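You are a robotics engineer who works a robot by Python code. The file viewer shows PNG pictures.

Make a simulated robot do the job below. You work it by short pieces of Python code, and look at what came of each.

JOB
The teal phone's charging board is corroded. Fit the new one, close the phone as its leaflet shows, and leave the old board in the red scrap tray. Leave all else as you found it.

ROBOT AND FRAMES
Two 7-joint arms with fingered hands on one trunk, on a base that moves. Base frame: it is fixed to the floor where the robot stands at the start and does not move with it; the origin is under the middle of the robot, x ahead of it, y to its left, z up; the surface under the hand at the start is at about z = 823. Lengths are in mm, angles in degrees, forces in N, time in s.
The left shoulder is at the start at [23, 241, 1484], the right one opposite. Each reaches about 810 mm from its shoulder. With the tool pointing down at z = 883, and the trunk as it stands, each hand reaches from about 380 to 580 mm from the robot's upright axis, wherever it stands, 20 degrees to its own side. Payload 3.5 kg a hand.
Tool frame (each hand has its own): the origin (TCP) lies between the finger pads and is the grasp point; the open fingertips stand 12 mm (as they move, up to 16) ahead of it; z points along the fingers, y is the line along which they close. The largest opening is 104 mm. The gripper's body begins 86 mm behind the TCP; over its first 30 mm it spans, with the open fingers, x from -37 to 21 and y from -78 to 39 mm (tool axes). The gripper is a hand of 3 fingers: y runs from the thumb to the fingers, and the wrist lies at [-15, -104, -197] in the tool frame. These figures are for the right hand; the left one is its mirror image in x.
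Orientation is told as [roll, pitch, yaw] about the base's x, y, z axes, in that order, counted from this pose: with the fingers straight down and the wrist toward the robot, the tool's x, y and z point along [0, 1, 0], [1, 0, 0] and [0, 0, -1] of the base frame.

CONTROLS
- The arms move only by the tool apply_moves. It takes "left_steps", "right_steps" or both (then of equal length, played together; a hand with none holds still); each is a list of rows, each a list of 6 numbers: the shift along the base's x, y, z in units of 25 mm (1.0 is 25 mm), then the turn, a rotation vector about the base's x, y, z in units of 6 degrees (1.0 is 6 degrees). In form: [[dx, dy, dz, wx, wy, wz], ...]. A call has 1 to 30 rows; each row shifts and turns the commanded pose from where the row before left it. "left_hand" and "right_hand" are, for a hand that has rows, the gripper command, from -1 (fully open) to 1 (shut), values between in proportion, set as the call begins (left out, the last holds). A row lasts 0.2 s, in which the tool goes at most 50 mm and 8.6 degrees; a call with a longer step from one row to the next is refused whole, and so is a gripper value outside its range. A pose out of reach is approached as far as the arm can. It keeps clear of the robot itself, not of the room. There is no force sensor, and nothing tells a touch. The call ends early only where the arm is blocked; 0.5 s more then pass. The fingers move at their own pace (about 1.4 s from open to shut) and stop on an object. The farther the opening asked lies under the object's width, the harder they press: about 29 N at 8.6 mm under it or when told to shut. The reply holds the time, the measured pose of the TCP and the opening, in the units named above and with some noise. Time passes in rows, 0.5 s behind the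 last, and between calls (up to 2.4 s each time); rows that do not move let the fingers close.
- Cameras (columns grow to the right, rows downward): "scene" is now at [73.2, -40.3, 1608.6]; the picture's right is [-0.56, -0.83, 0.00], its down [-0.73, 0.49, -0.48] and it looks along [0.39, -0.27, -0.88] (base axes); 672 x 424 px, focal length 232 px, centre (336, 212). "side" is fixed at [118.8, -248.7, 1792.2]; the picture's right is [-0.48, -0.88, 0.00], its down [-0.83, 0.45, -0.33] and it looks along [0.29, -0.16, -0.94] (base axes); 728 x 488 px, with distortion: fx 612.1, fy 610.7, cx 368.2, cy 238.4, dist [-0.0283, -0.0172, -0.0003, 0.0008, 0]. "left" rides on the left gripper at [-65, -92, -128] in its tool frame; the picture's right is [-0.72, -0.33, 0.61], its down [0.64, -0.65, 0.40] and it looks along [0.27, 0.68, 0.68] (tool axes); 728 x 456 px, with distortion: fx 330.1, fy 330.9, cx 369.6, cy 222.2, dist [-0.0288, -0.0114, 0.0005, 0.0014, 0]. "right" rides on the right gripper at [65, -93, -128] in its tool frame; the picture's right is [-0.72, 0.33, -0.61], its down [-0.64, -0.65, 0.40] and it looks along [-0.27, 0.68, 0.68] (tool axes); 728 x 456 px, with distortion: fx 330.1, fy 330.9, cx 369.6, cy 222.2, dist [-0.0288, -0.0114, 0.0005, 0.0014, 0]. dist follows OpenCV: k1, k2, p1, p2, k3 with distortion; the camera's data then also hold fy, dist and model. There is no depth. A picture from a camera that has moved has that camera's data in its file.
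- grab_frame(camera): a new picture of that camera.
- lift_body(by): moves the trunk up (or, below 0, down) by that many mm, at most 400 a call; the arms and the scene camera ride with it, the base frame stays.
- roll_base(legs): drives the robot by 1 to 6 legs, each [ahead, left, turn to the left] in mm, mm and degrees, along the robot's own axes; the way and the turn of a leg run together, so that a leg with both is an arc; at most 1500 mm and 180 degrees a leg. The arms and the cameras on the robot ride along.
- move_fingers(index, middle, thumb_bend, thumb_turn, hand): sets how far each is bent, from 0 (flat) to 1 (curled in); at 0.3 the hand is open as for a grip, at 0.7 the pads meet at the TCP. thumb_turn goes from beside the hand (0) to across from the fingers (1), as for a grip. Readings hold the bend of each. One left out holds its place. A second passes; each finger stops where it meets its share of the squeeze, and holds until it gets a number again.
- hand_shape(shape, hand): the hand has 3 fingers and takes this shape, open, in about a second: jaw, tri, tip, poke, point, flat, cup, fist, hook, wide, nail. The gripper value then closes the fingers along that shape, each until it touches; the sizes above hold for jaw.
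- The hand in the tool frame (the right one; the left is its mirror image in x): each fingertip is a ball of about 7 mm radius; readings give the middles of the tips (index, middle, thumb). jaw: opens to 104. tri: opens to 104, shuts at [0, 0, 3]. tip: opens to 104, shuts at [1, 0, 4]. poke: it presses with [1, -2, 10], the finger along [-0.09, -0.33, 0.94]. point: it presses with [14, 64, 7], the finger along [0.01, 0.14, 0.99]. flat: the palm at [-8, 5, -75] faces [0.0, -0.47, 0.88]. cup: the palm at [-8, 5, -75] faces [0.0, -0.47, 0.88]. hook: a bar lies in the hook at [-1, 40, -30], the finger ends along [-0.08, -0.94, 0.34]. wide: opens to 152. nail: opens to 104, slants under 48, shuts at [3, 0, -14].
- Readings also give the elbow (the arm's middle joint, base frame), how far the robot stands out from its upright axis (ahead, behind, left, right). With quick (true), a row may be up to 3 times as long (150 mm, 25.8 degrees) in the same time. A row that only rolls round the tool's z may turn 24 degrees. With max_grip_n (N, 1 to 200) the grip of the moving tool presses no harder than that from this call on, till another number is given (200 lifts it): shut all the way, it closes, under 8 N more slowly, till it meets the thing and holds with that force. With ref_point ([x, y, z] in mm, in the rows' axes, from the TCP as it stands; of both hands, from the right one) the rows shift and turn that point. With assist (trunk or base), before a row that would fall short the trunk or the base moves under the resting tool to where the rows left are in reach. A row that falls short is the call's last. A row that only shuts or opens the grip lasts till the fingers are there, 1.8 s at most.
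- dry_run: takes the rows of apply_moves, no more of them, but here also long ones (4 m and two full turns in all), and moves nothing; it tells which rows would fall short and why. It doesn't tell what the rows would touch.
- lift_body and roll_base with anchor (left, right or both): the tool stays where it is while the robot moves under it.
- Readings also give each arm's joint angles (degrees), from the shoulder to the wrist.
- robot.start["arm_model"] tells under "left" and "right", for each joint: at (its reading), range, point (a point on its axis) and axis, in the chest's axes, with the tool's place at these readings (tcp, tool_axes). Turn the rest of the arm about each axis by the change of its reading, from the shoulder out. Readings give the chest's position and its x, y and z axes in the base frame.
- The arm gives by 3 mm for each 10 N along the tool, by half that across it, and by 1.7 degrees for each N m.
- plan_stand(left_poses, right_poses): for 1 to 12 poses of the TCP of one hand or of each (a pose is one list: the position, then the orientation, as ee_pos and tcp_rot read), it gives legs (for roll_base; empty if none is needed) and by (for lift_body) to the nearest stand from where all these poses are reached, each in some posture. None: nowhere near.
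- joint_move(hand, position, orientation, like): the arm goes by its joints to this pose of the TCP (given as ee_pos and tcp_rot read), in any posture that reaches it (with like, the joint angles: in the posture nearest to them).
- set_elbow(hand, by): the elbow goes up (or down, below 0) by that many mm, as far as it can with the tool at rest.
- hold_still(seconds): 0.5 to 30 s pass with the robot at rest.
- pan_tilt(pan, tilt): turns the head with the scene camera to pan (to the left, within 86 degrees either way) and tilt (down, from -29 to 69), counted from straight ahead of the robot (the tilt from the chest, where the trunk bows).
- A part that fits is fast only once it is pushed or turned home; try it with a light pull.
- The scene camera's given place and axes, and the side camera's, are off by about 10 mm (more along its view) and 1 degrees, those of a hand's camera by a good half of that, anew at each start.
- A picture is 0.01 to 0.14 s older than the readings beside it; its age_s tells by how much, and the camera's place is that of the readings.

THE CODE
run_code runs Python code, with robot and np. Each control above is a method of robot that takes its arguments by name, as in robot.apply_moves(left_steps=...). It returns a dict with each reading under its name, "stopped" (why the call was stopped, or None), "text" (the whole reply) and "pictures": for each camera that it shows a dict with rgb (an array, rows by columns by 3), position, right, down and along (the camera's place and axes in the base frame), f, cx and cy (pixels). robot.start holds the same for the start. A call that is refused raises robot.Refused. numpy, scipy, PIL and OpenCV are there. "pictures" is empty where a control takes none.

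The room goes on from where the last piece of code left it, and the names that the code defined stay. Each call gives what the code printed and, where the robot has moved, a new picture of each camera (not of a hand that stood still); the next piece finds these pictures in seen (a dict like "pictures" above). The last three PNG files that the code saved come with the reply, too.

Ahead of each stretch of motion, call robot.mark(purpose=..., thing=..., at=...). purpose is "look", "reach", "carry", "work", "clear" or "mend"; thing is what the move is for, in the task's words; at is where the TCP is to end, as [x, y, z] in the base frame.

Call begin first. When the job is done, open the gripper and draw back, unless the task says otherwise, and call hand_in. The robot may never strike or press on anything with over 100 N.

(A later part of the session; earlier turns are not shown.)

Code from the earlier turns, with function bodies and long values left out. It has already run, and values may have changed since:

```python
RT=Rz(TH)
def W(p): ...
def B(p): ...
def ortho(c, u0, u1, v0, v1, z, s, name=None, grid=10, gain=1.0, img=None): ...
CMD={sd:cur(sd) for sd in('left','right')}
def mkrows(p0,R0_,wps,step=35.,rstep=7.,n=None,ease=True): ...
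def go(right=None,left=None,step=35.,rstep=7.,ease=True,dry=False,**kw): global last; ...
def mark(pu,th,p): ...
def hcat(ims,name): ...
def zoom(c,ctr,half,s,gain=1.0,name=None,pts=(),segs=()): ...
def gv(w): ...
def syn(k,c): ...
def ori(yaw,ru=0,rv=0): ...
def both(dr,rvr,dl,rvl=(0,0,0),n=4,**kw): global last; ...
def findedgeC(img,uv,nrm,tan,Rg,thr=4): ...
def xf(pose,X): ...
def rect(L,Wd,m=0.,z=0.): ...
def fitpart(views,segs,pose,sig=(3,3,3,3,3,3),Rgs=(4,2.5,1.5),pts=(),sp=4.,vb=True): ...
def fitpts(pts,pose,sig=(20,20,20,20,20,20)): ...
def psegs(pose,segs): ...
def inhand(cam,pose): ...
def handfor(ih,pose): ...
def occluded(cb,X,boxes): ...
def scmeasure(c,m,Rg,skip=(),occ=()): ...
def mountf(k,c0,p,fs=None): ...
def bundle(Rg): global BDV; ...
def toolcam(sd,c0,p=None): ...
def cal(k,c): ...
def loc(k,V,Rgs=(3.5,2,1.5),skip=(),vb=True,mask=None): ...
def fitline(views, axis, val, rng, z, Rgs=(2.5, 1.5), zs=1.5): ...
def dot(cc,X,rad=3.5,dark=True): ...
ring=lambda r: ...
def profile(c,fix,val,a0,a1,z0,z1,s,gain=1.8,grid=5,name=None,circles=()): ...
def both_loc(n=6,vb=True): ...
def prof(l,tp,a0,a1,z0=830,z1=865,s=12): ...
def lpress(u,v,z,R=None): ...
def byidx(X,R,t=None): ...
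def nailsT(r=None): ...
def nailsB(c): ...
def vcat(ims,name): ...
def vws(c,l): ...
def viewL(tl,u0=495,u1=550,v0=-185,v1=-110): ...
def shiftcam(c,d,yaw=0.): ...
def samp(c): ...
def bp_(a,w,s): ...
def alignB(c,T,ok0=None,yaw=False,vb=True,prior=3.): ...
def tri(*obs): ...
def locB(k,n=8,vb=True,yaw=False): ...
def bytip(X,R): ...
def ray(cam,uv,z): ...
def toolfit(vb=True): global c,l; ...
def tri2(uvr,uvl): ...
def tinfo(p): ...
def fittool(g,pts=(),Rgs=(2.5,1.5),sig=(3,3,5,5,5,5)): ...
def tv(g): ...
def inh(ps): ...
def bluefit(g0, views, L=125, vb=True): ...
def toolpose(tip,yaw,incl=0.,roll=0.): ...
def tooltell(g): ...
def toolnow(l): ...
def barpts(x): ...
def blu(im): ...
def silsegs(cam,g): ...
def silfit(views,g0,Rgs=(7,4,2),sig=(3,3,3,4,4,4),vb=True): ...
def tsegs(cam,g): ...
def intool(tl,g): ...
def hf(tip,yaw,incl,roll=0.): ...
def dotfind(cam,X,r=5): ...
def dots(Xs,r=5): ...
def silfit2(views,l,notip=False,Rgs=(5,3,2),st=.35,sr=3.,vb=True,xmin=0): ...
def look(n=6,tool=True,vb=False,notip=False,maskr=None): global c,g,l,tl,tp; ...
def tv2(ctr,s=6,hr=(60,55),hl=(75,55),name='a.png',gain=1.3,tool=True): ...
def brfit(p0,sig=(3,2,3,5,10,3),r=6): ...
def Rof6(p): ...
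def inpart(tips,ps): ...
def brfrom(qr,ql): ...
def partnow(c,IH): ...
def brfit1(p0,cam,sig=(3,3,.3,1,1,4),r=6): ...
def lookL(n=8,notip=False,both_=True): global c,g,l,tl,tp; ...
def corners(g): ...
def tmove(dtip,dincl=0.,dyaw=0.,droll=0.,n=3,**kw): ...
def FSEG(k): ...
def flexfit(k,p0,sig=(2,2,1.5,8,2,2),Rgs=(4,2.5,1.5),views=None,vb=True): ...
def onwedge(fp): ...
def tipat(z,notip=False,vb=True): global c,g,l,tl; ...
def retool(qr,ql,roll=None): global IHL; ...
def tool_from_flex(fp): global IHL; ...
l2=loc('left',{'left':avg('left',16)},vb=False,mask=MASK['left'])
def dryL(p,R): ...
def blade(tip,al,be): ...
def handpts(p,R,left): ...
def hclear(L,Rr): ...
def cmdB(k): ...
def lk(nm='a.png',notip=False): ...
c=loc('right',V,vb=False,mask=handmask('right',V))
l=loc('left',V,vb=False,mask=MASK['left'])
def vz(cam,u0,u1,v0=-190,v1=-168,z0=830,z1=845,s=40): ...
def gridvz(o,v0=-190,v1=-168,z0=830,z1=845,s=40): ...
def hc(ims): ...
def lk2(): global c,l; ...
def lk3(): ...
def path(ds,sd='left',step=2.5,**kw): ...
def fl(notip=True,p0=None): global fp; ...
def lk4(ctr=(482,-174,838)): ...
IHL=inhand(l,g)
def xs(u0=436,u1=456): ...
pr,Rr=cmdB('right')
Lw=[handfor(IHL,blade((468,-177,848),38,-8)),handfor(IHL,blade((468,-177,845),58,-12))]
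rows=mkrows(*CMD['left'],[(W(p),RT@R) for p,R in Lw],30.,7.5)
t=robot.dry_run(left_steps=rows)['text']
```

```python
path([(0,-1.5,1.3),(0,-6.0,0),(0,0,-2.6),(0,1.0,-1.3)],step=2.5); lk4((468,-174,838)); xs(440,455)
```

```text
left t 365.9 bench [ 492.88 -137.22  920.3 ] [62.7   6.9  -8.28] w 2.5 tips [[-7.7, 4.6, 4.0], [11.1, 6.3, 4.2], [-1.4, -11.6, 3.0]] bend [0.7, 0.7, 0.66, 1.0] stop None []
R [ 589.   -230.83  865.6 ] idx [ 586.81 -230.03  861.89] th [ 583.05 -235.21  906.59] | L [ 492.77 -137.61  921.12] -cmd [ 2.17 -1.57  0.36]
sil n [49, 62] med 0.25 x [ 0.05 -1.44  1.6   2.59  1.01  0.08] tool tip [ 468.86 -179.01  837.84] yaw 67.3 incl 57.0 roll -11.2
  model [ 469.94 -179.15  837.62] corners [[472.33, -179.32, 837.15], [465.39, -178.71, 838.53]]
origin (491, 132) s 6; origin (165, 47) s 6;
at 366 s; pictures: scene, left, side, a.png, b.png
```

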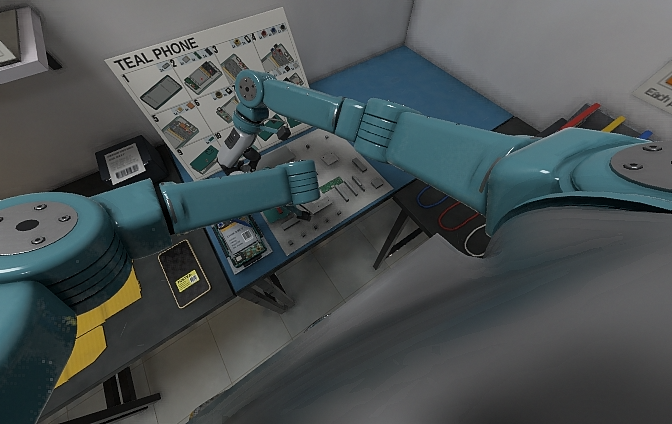

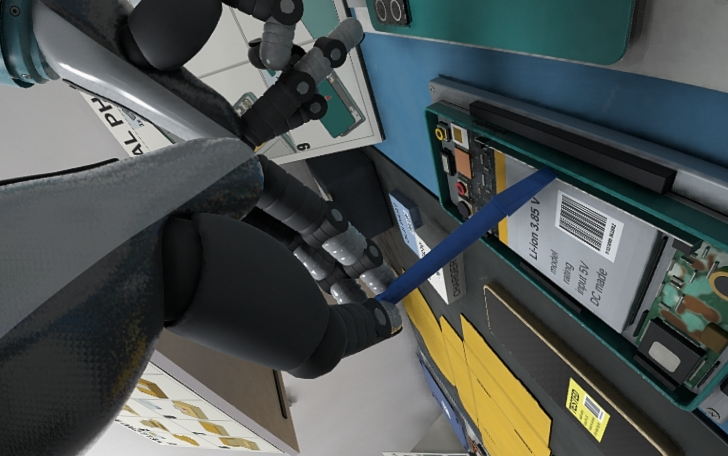

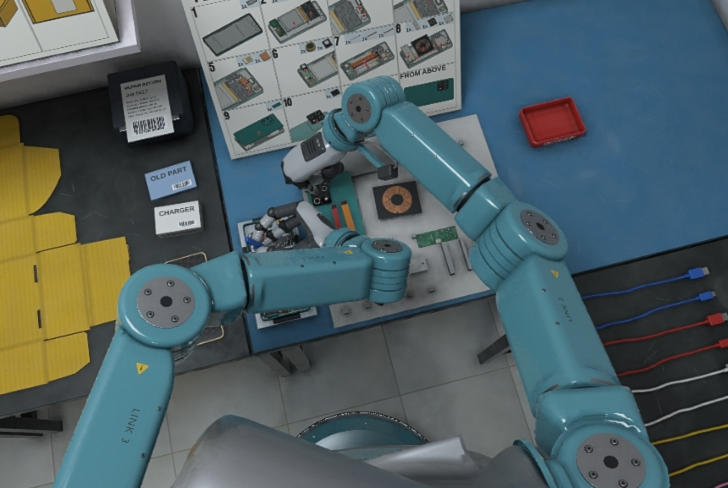

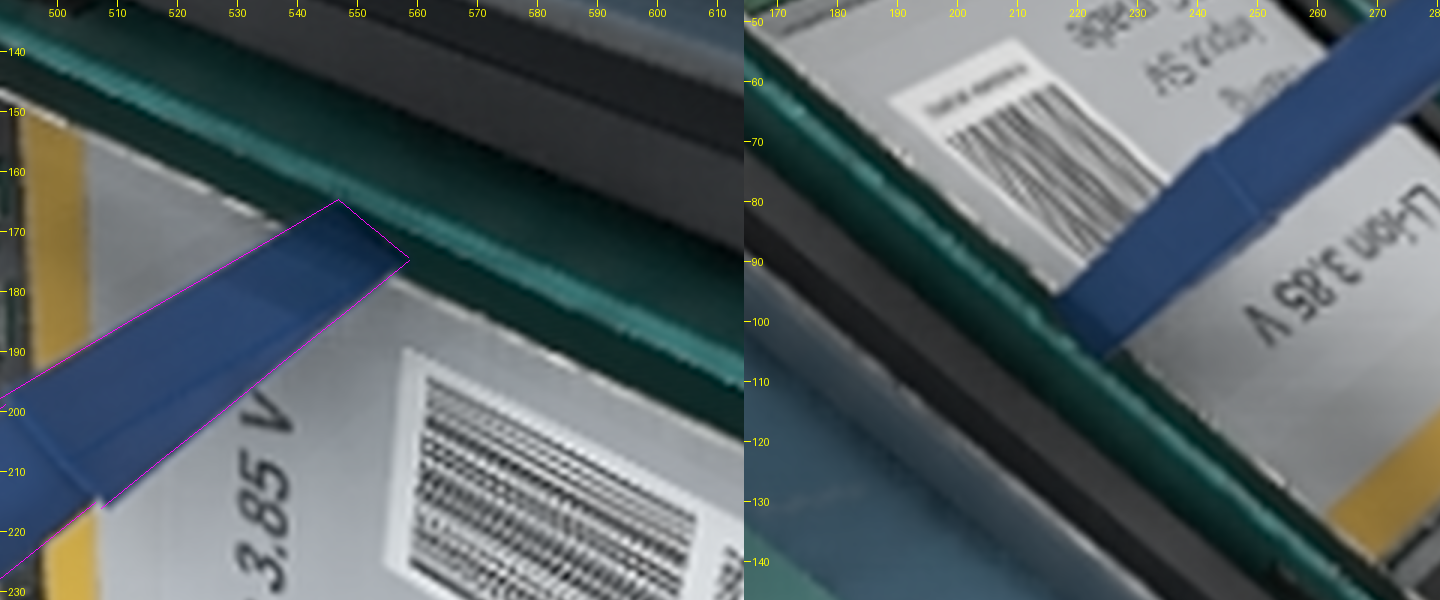

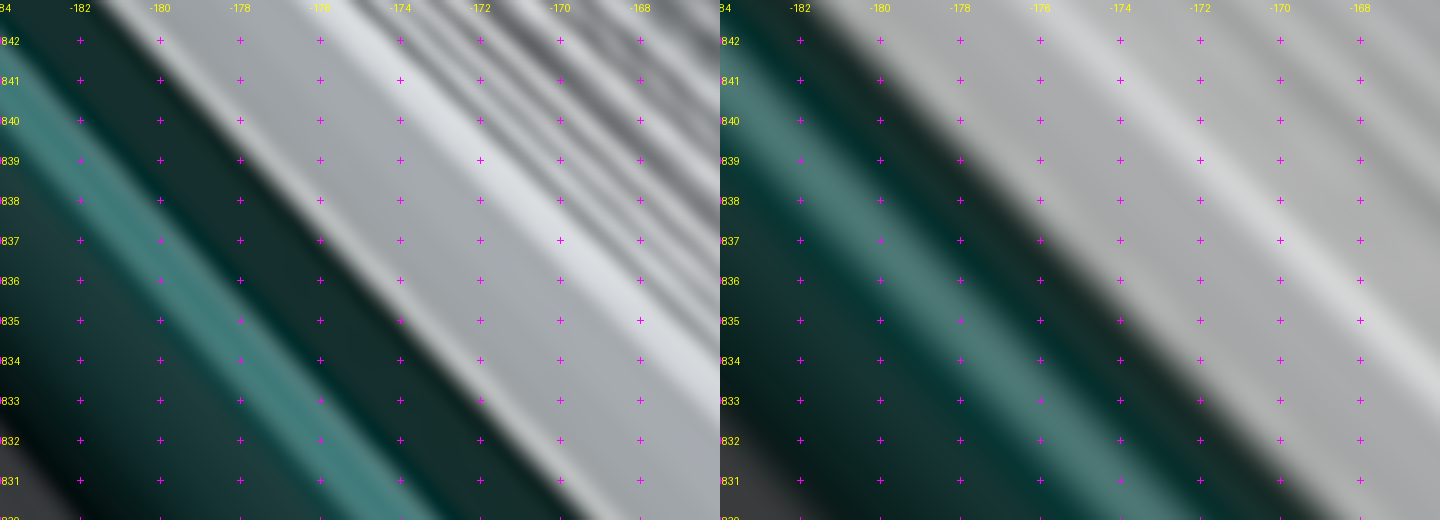

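```python
path([(0,3.5,0)],step=1.2); lk4((468,-174,838)); xs(440,455)
```

```text
left t 366.7 bench [ 493.01 -134.6   920.  ] [62.7   6.9  -8.28] w 2.5 tips [[-7.7, 4.6, 4.0], [11.1, 6.3, 4.2], [-1.4, -11.6, 3.0]] bend [0.7, 0.7, 0.66, 1.0] stop None []
R [ 589.   -230.94  865.61] idx [ 586.81 -230.14  861.91] th [ 583.04 -235.32  906.6 ] | L [ 492.79 -133.51  920.87] -cmd [ 2.2  -0.97  0.11]
sil n [49, 60] med 0.24 x [ 0.01 -1.54  1.71  2.37 -1.24 -0.17] tool tip [ 468.55 -178.12  839.57] yaw 68.4 incl 54.8 roll -11.5
  model [ 469.96 -174.95  837.32] corners [[472.02, -178.42, 838.87], [465.09, -177.82, 840.28]]
origin (492, 123) s 6; origin (165, 47) s 6;
at 367 s; pictures: scene, left, side, a.png, b.png
```

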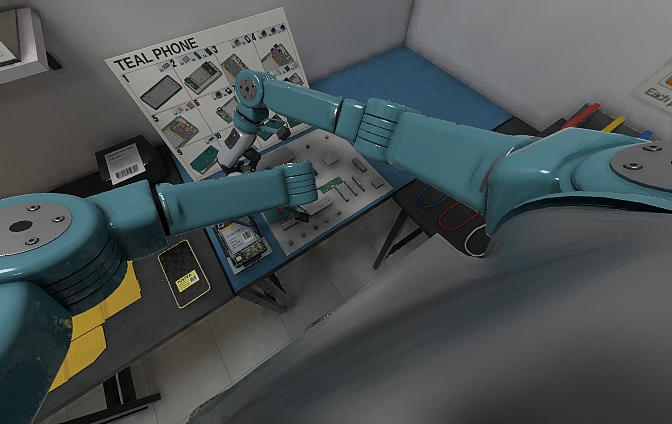

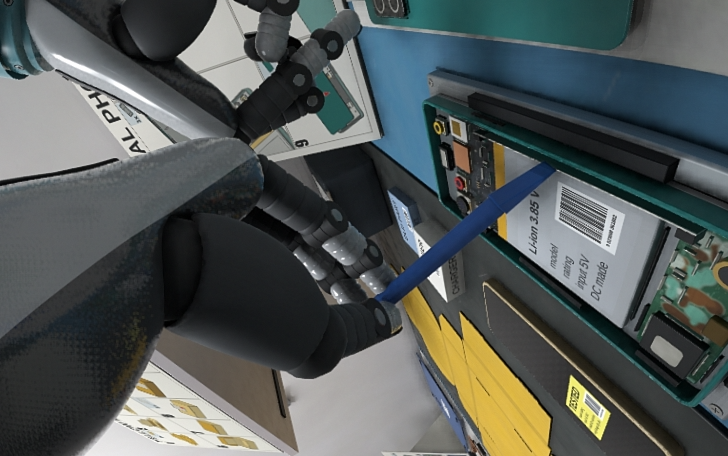

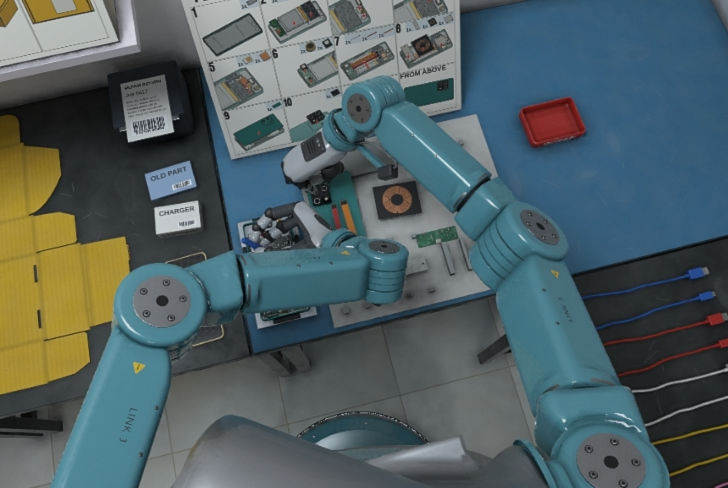

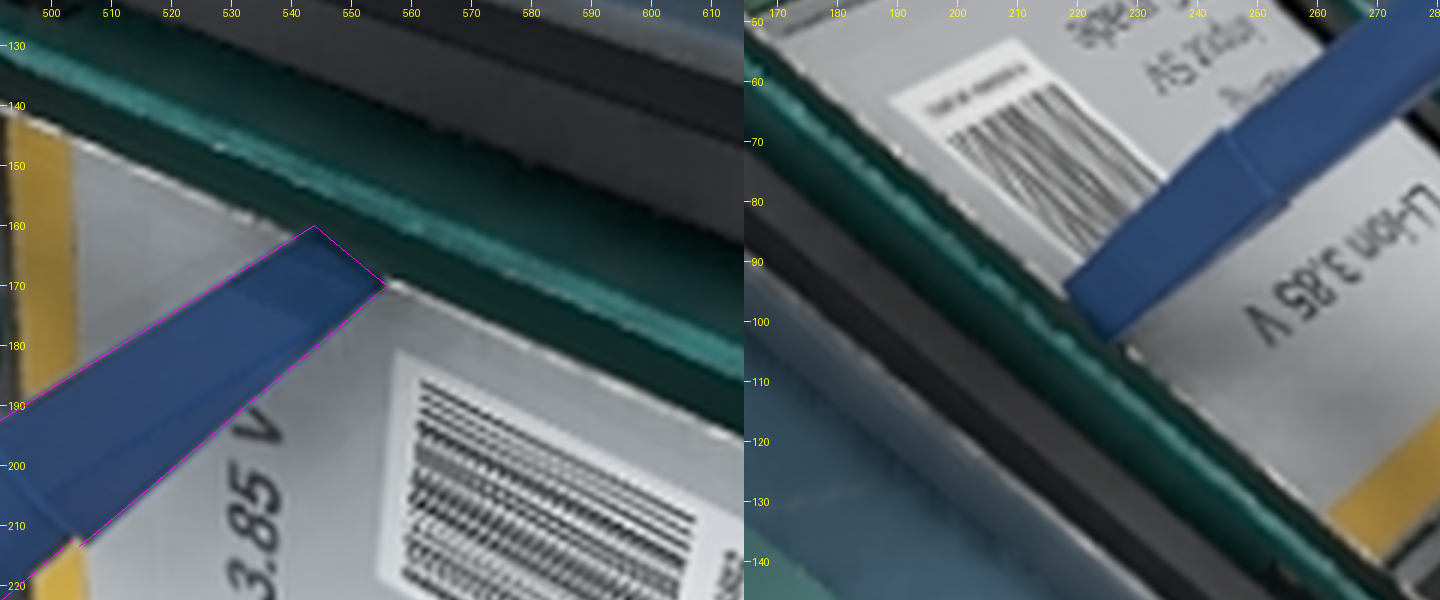

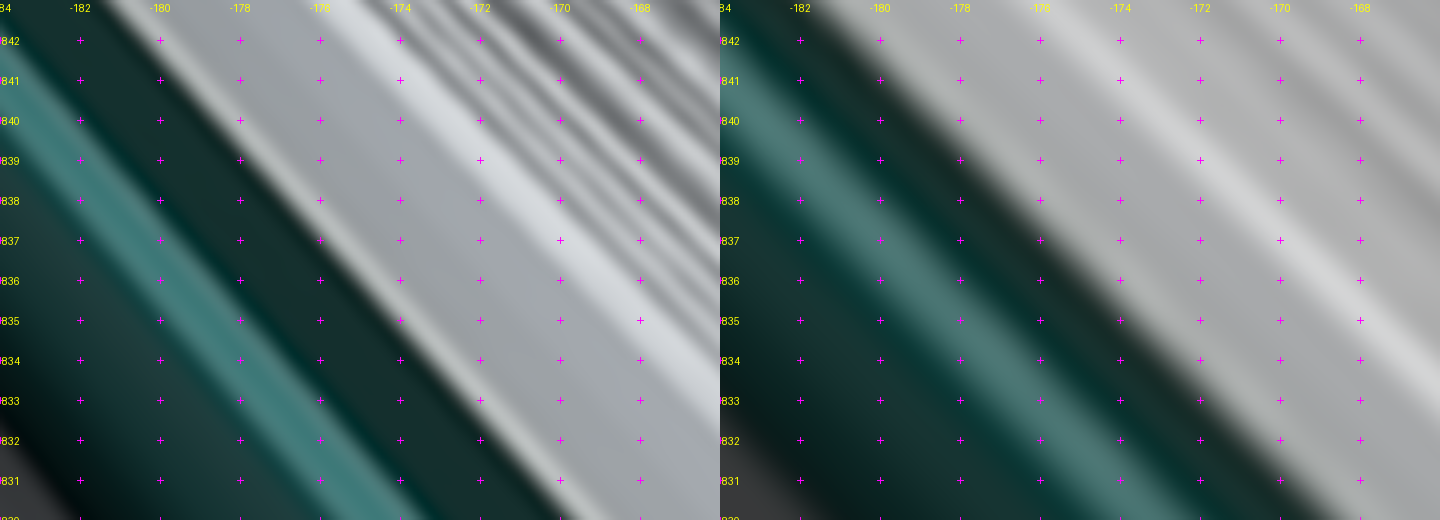

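```python
syn('left',l); pl,Rl=cmdB('left')
tgt=handfor(IHL,blade((433,-179,843),58,-18))
Lw=[(pl+[0,-2.5,4.5],Rl),tgt]
rows=mkrows(*CMD['left'],[(W(p),RT@R) for p,R in Lw],12.,5.); t=robot.dry_run(left_steps=rows)['text']; print(t[:250])
if t.startswith('every'):
    go(left=Lw,step=12,rstep=5); lk4((436,-176,840)); xs(440,455)
```

```text
every row is in reach
left fingertips at the last pose, as now bent (base frame): [[415.0, -254.0, 913.0], [424.0, -248.0, 929.0], [403.0, -245.0, 923.0]]
left t 367.9 bench [ 464.41 -137.51  921.9 ] [ 61.9   11.4  -11.18] w 2.5 tips [[-7.7, 4.6, 4.0], [11.1, 6.3, 4.2], [-1.4, -11.6, 3.0]] bend [0.7, 0.7, 0.66, 1.0] stop None []
R [ 588.98 -230.96  865.63] idx [ 586.79 -230.15  861.93] th [ 583.03 -235.35  906.62] | L [ 463.25 -137.7   922.47] -cmd [-1.93  1.27 -1.65]
sil n [25, 64] med 0.16 x [ 0.18 -0.17  0.33  2.25  0.98 -0.24] tool tip [ 431.14 -176.71  840.54] yaw 57.8 incl 54.7 roll -16.3
  model [ 431.63 -177.81  841.17] corners [[434.51, -177.17, 839.54], [427.76, -176.25, 841.54]]
origin (482, 118) s 6; origin (119, 8) s 6;
at 368 s; pictures: scene, left, side, a.png, b.png
```

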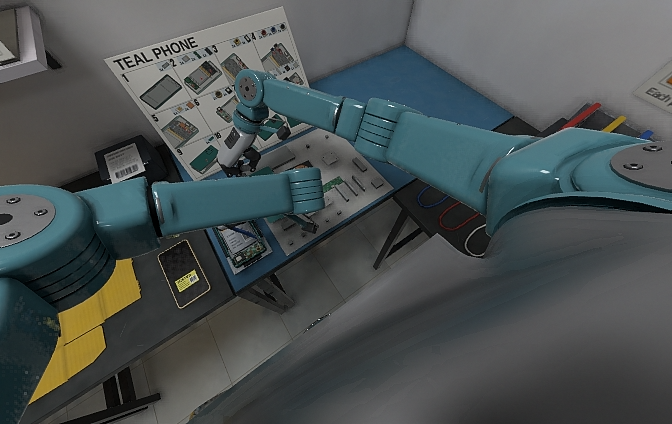

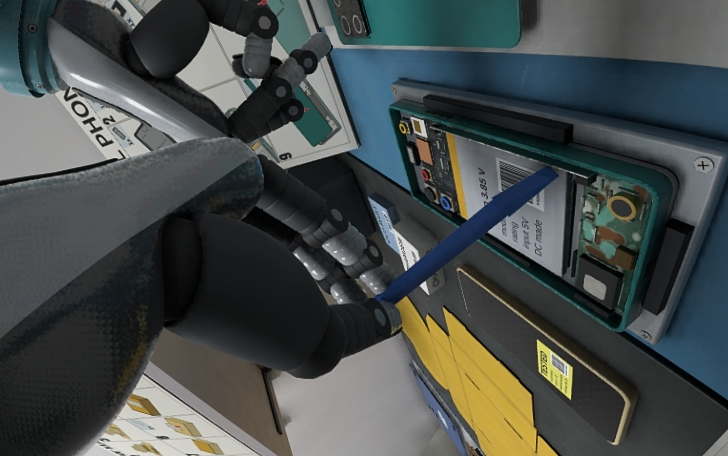

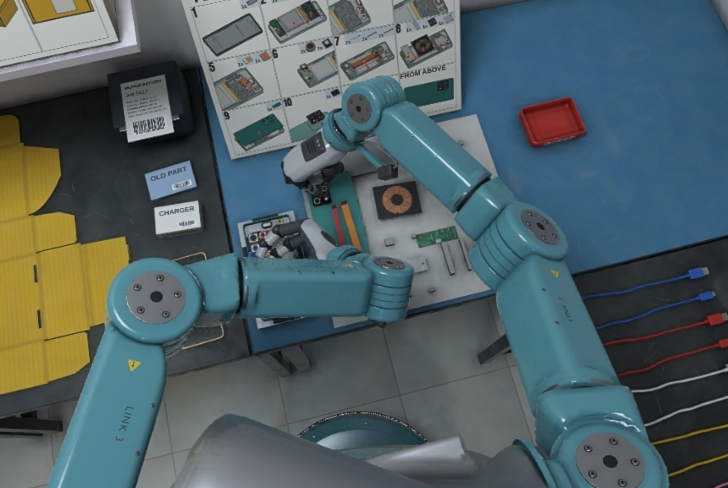

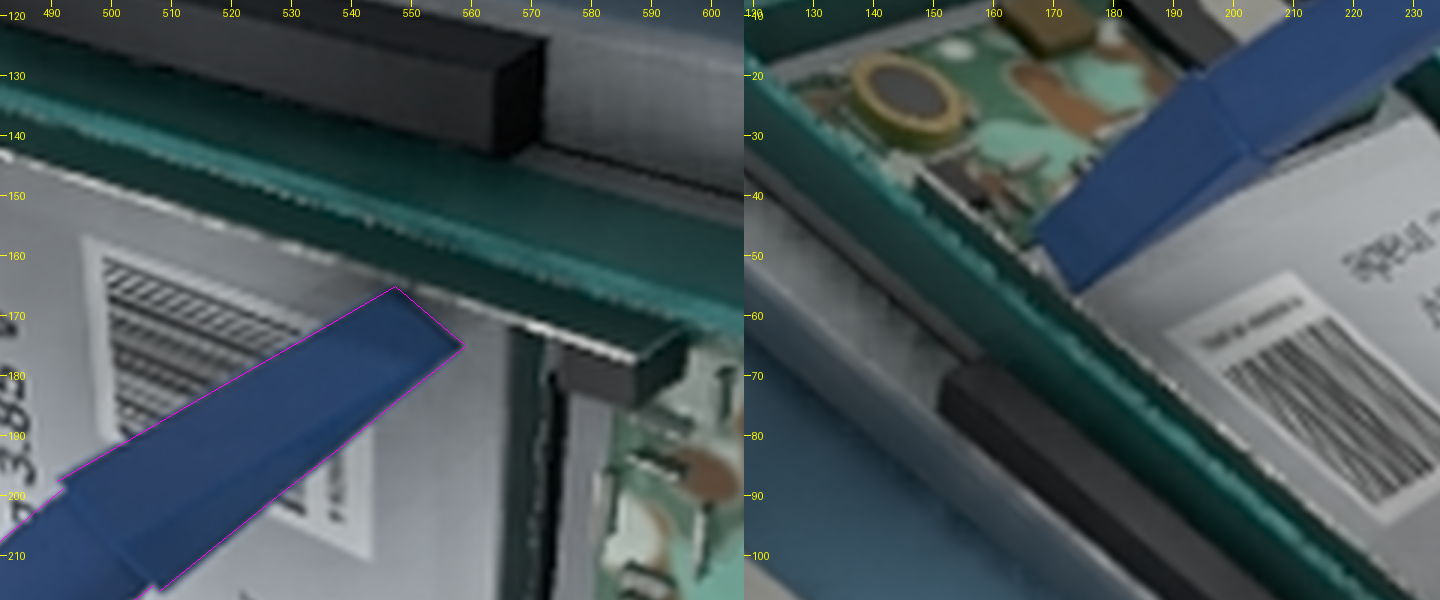

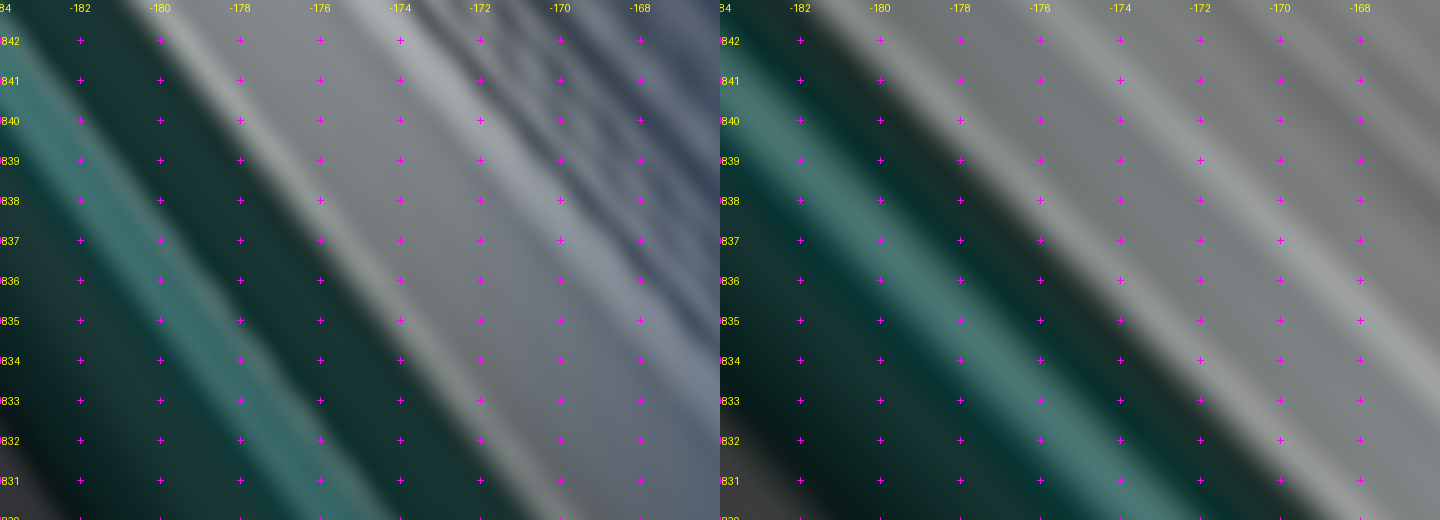

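```python
path([(0,-2.4,0),(0,0,-3.2),(0,2.0,0),(0,1.8,.3)],step=1.6); lk4((436,-176,840)); xs(445,460)
```

```text
left t 369.6 bench [ 463.74 -138.11  919.8 ] [ 61.9   11.4  -11.18] w 2.5 tips [[-7.7, 4.6, 4.0], [11.1, 6.3, 4.2], [-1.4, -11.6, 3.0]] bend [0.7, 0.7, 0.66, 1.0] stop None []
R [ 588.95 -231.01  865.7 ] idx [ 586.75 -230.2   862.  ] th [ 582.99 -235.39  906.69] | L [ 463.92 -136.71  921.18] -cmd [-1.26  0.85 -0.04]
sil n [29, 63] med 0.19 x [ 0.19 -0.15  0.33  2.03 -0.45 -0.42] tool tip [ 431.74 -177.81  840.43] yaw 58.9 incl 53.4 roll -16.5
  model [ 432.42 -176.86  839.85] corners [[435.11, -178.27, 839.42], [428.36, -177.36, 841.44]]
origin (481, 118) s 6; origin (120, 8) s 6;
at 370 s; pictures: scene, side, a.png, b.png
```

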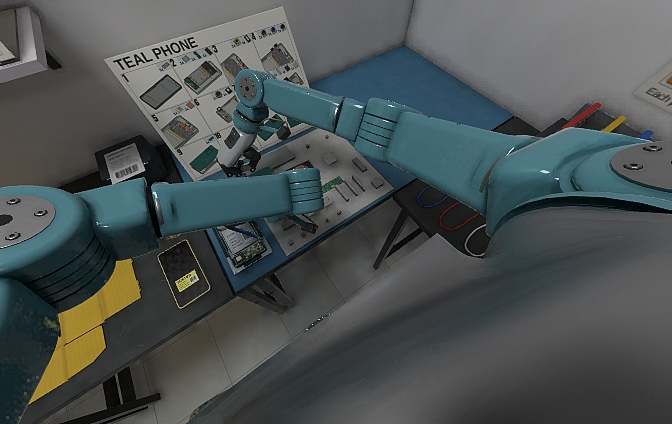

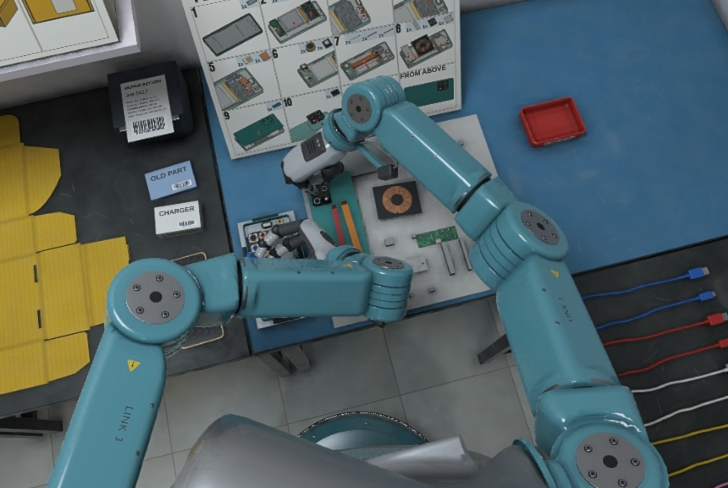

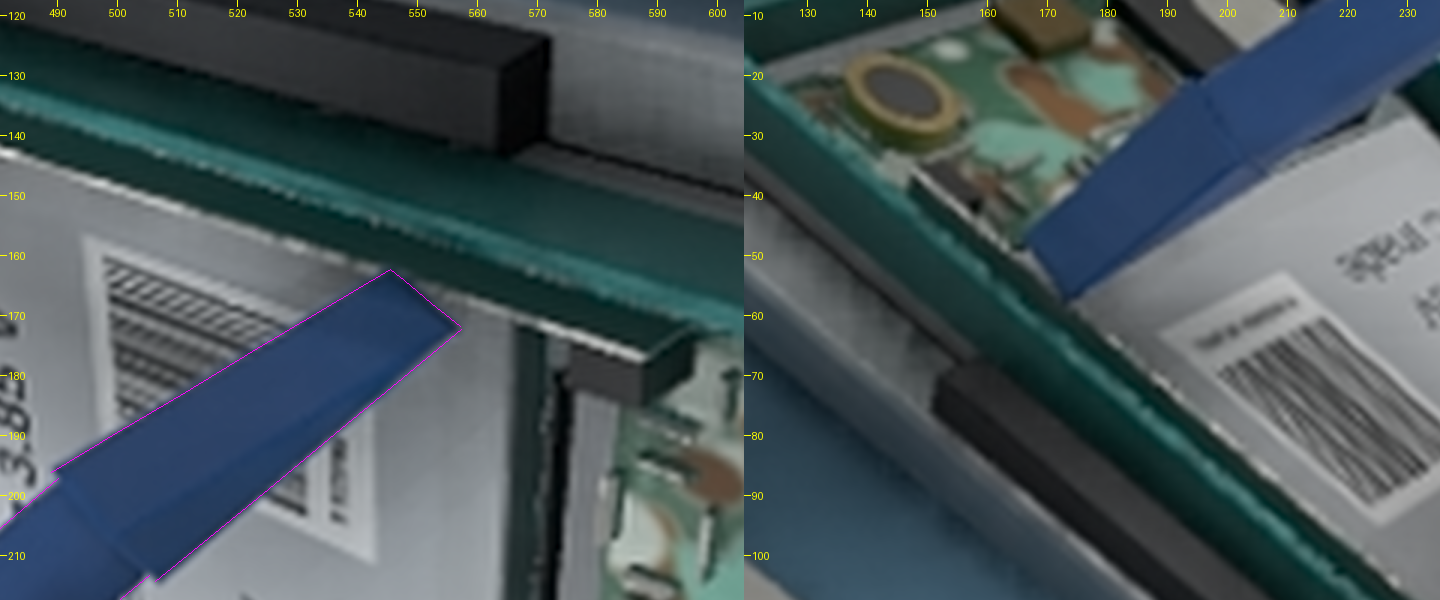

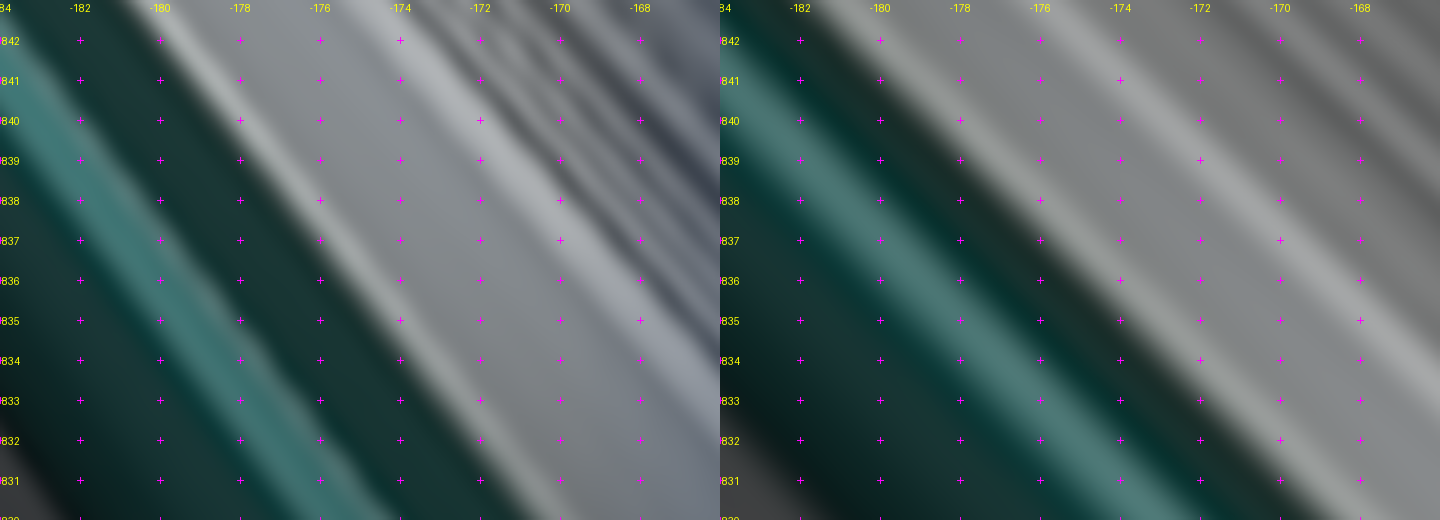

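```python
look(24,tool=False)
hcat([zoom(c,(513,-174,836),(24,22),15,1.9),zoom(l,(513,-174,836),(20,22),15,1.9)],'a.png')
hcat([zoom(c,(421,-175,836),(22,22),15,1.9),zoom(l,(421,-175,836),(24,22),15,1.9)],'b.png')
hcat([ortho(l2,498,530,-184,-162,833.2,22,grid=2,gain=1.8),ortho(l2,408,440,-184,-162,832.8,22,grid=2,gain=1.5)],'c.png')
```

```text
R [ 588.95 -231.01  865.7 ] idx [ 586.76 -230.2   861.99] th [ 583.   -235.39  906.69] | L [ 463.92 -136.71  921.19] -cmd [-1.26  0.85 -0.04]
origin (255, 128) s 15; origin (415, 106) s 15; origin (134, 22) s 15; origin (561, 155) s 15;
at 370 s; pictures: a.png, b.png, c.png
```

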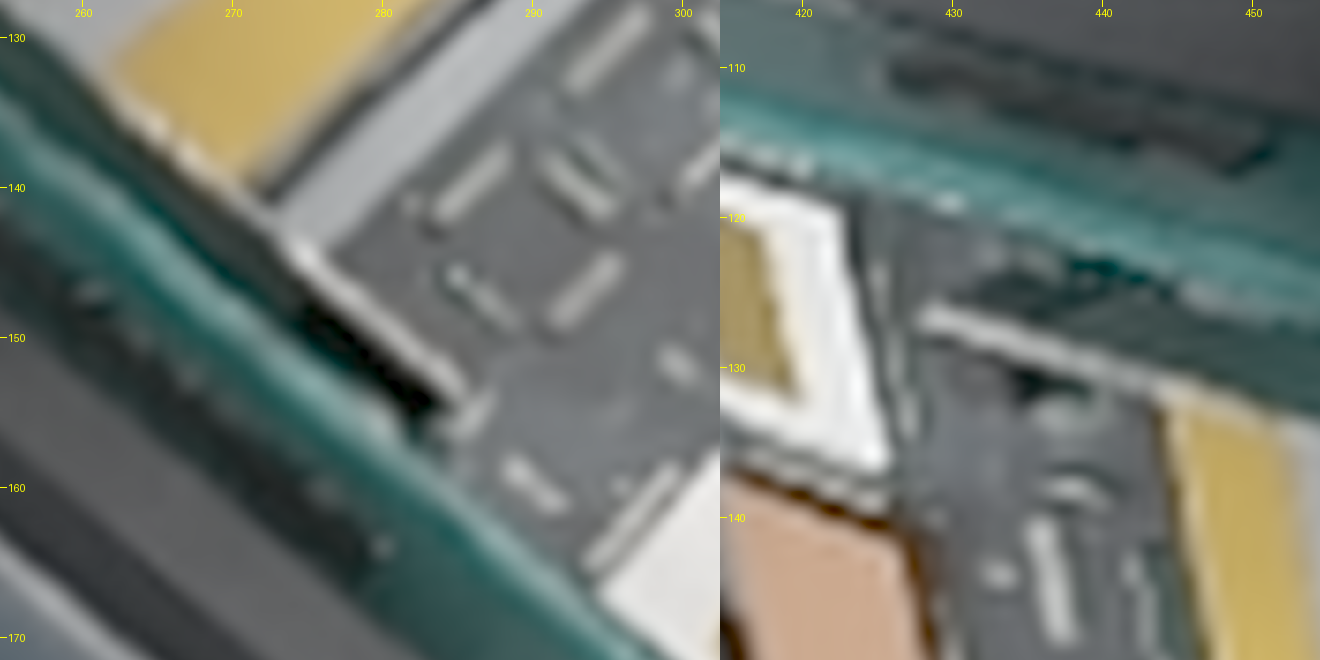

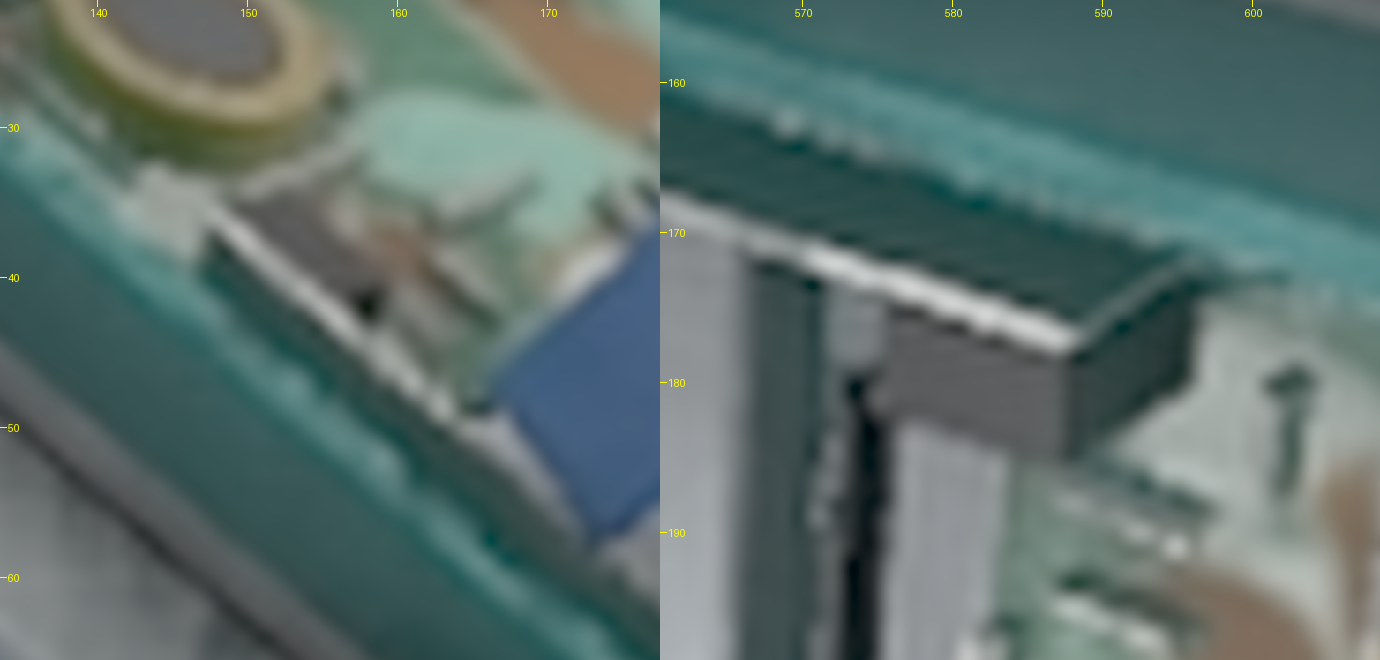

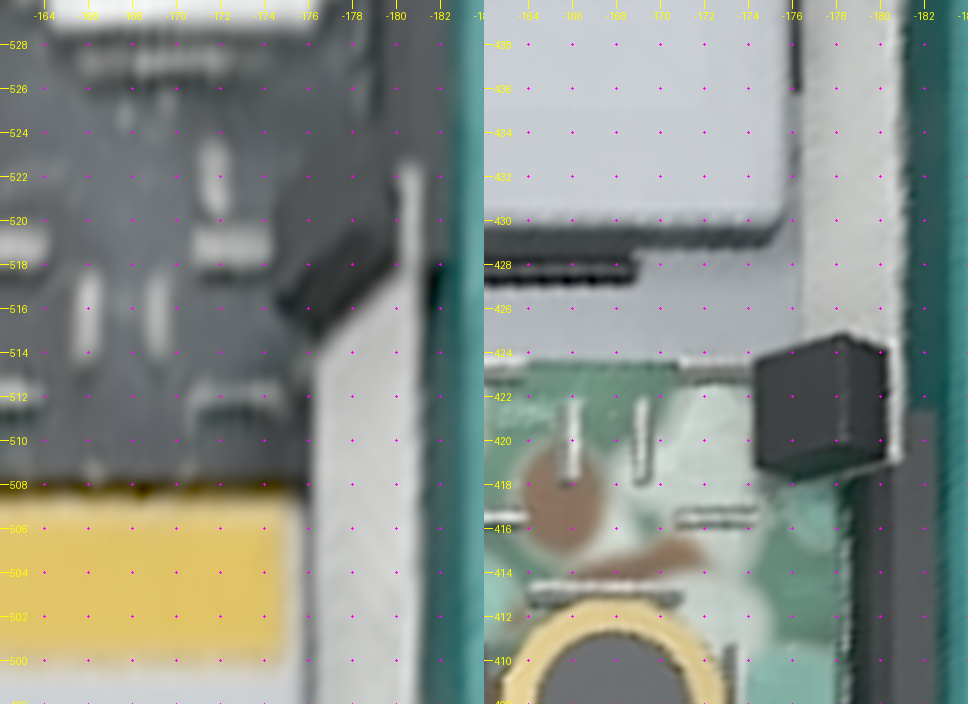

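```python
print('far top',tri2((285.3,153.6),(428,126.5)))
print('near top',tri2((147.8,35.3),(588.3,177.2)))
print('near plug outer top near',tri2((152.3,33.2),(587.5,185)),'far',tri2((160,39.7),(574.5,181)))
for z in(832.6,833.2): print('near lower corner',ray(l,(596.5,171.7),z),'plug outer bottom',ray(l,(596,179.5),z))
kw=dict(v0=-184,v1=-166,z0=830,z1=843)
hcat([gridvz(vz(l,513,516,-184,-166,830,843),**kw),gridvz(vz(c,513,516,-184,-166,830,843),**kw)],'a.png')
hcat([gridvz(vz(l,495,503,-184,-166,830,843),**kw),gridvz(vz(c,495,503,-184,-166,830,843),**kw)],'b.png')
```

```text
far top (array([ 517.41, -174.84,  837.66]), [0.01, 0.01])
near top (array([ 417.42, -178.41,  839.89]), [0.16, 0.16])
near plug outer top near (array([ 417.35, -175.09,  840.09]), [0.27, 0.27]) far (array([ 422.45, -174.74,  839.97]), [0.23, 0.23])
near lower corner [ 419.11 -176.32  832.6 ] plug outer bottom [ 418.96 -172.95  832.6 ]
near lower corner [ 418.74 -176.78  833.2 ] plug outer bottom [ 418.59 -173.43  833.2 ]
at 370 s; pictures: a.png, b.png
```

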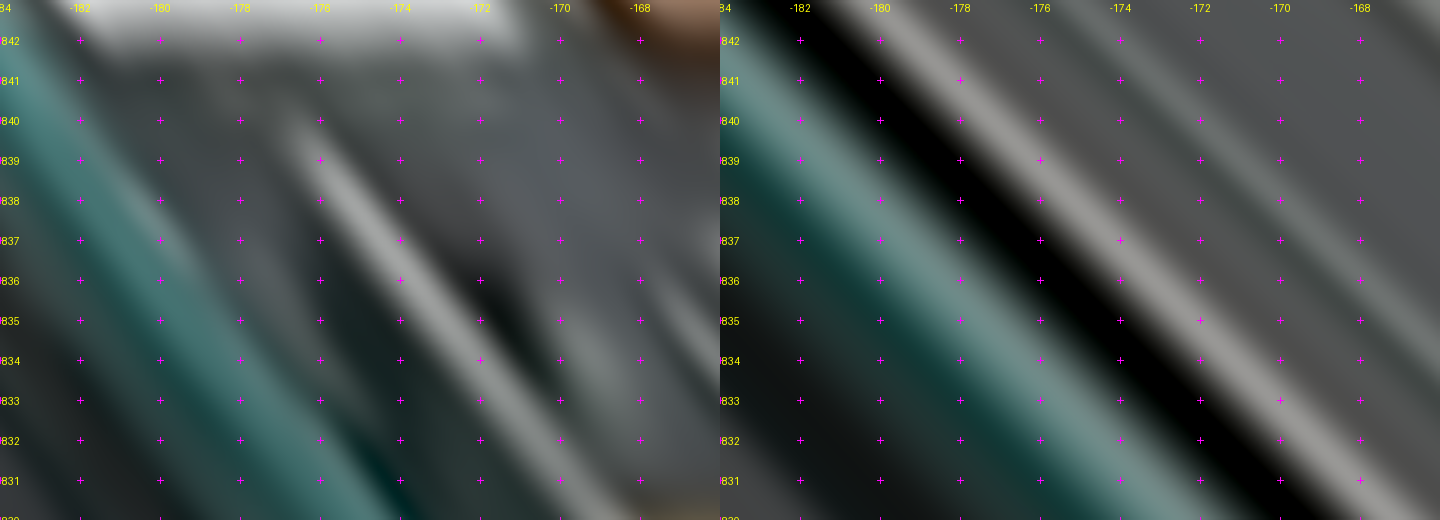

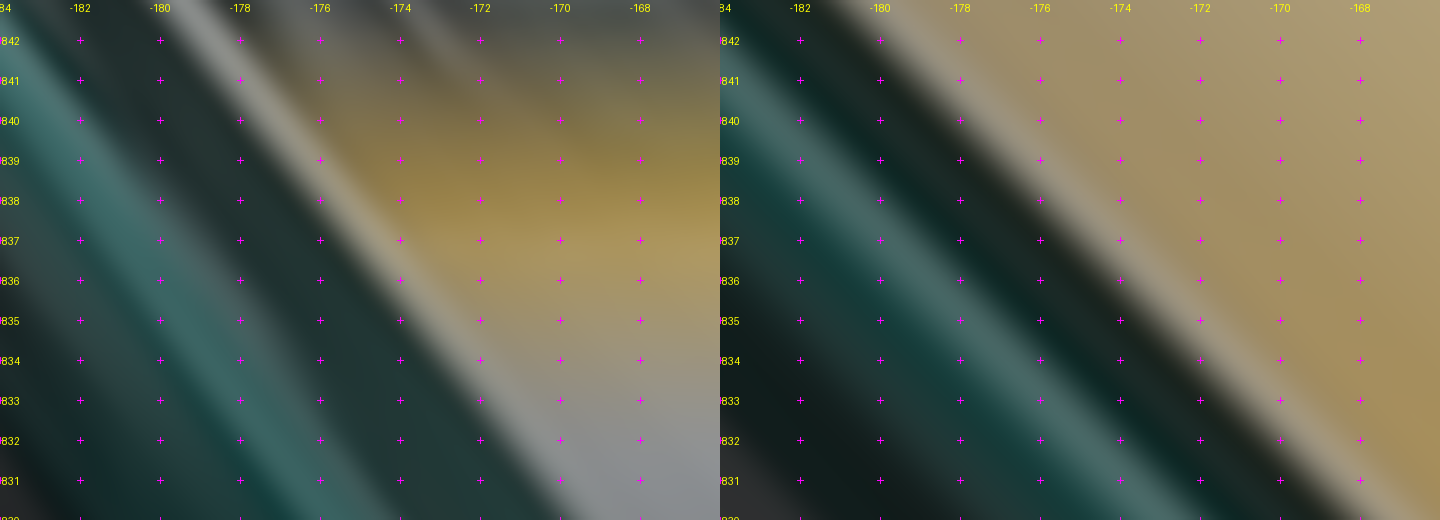

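```python
pl,Rl=cmdB('left')
Lw=[(pl+[0,0,5],Rl),handfor(IHL,blade((430,-173,846),32,-10)),hf((428,-172.5,842),86,8,-4.6),hf((428,-173,839.5),86,7.5,-4.6)]
mark('mend','white flex cable',Lw[-1][0])
go(left=Lw,step=28,rstep=7.5)
r=robot.hand_shape(shape='nail',hand='right'); last=r
Rh=(np.array([468,-200,868.]),ori(90)); print(hclear(cmdB('left'),Rh))
go(right=[Rh],step=35,right_hand=gv(16))
lk4((425,-175,838))
```

```text
left t 371.7 bench [433.68 -79.23 859.3 ] [13.2  -3.3  -2.28] w 2.3 tips [[-8.4, 4.6, 4.4], [11.1, 6.3, 4.2], [-1.9, -13.2, 2.2]] bend [0.7, 0.7, 0.66, 1.0] stop None []
(np.float64(25.0), (np.int64(1), np.int64(1)), array([470., -90., 902.]), array([ 468., -165.,  908.]))
right t 374.2 bench [ 465.69 -199.86  867.3 ] [-0.1   0.   89.62] w 22.3 tips [[2.7, 16.6, -13.2], [-9.2, -4.1, -46.3], [1.5, -16.9, -15.2]] bend [0.72, 0.93, 0.5, 1.0] stop None []
R [ 465.62 -198.79  868.71] idx [ 462.99 -182.16  881.89] th [ 464.04 -215.66  883.93] | L [433.69 -79.35 861.4 ] -cmd [-3.63  0.52  0.47]
sil n [86, 64] med 0.28 x [ 0.31 -0.05 -0.21 -0.42  0.64  0.63] tool tip [ 425.48 -172.52  838.13] yaw 86.7 incl 8.5 roll -4.9
  model [ 424.63 -172.39  839.5 ] corners [[429.01, -172.68, 837.83], [421.94, -172.37, 838.44]]
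origin (495, 114) s 6; origin (239, 168) s 6;
at 374 s; pictures: scene, right, left, side, a.png
```

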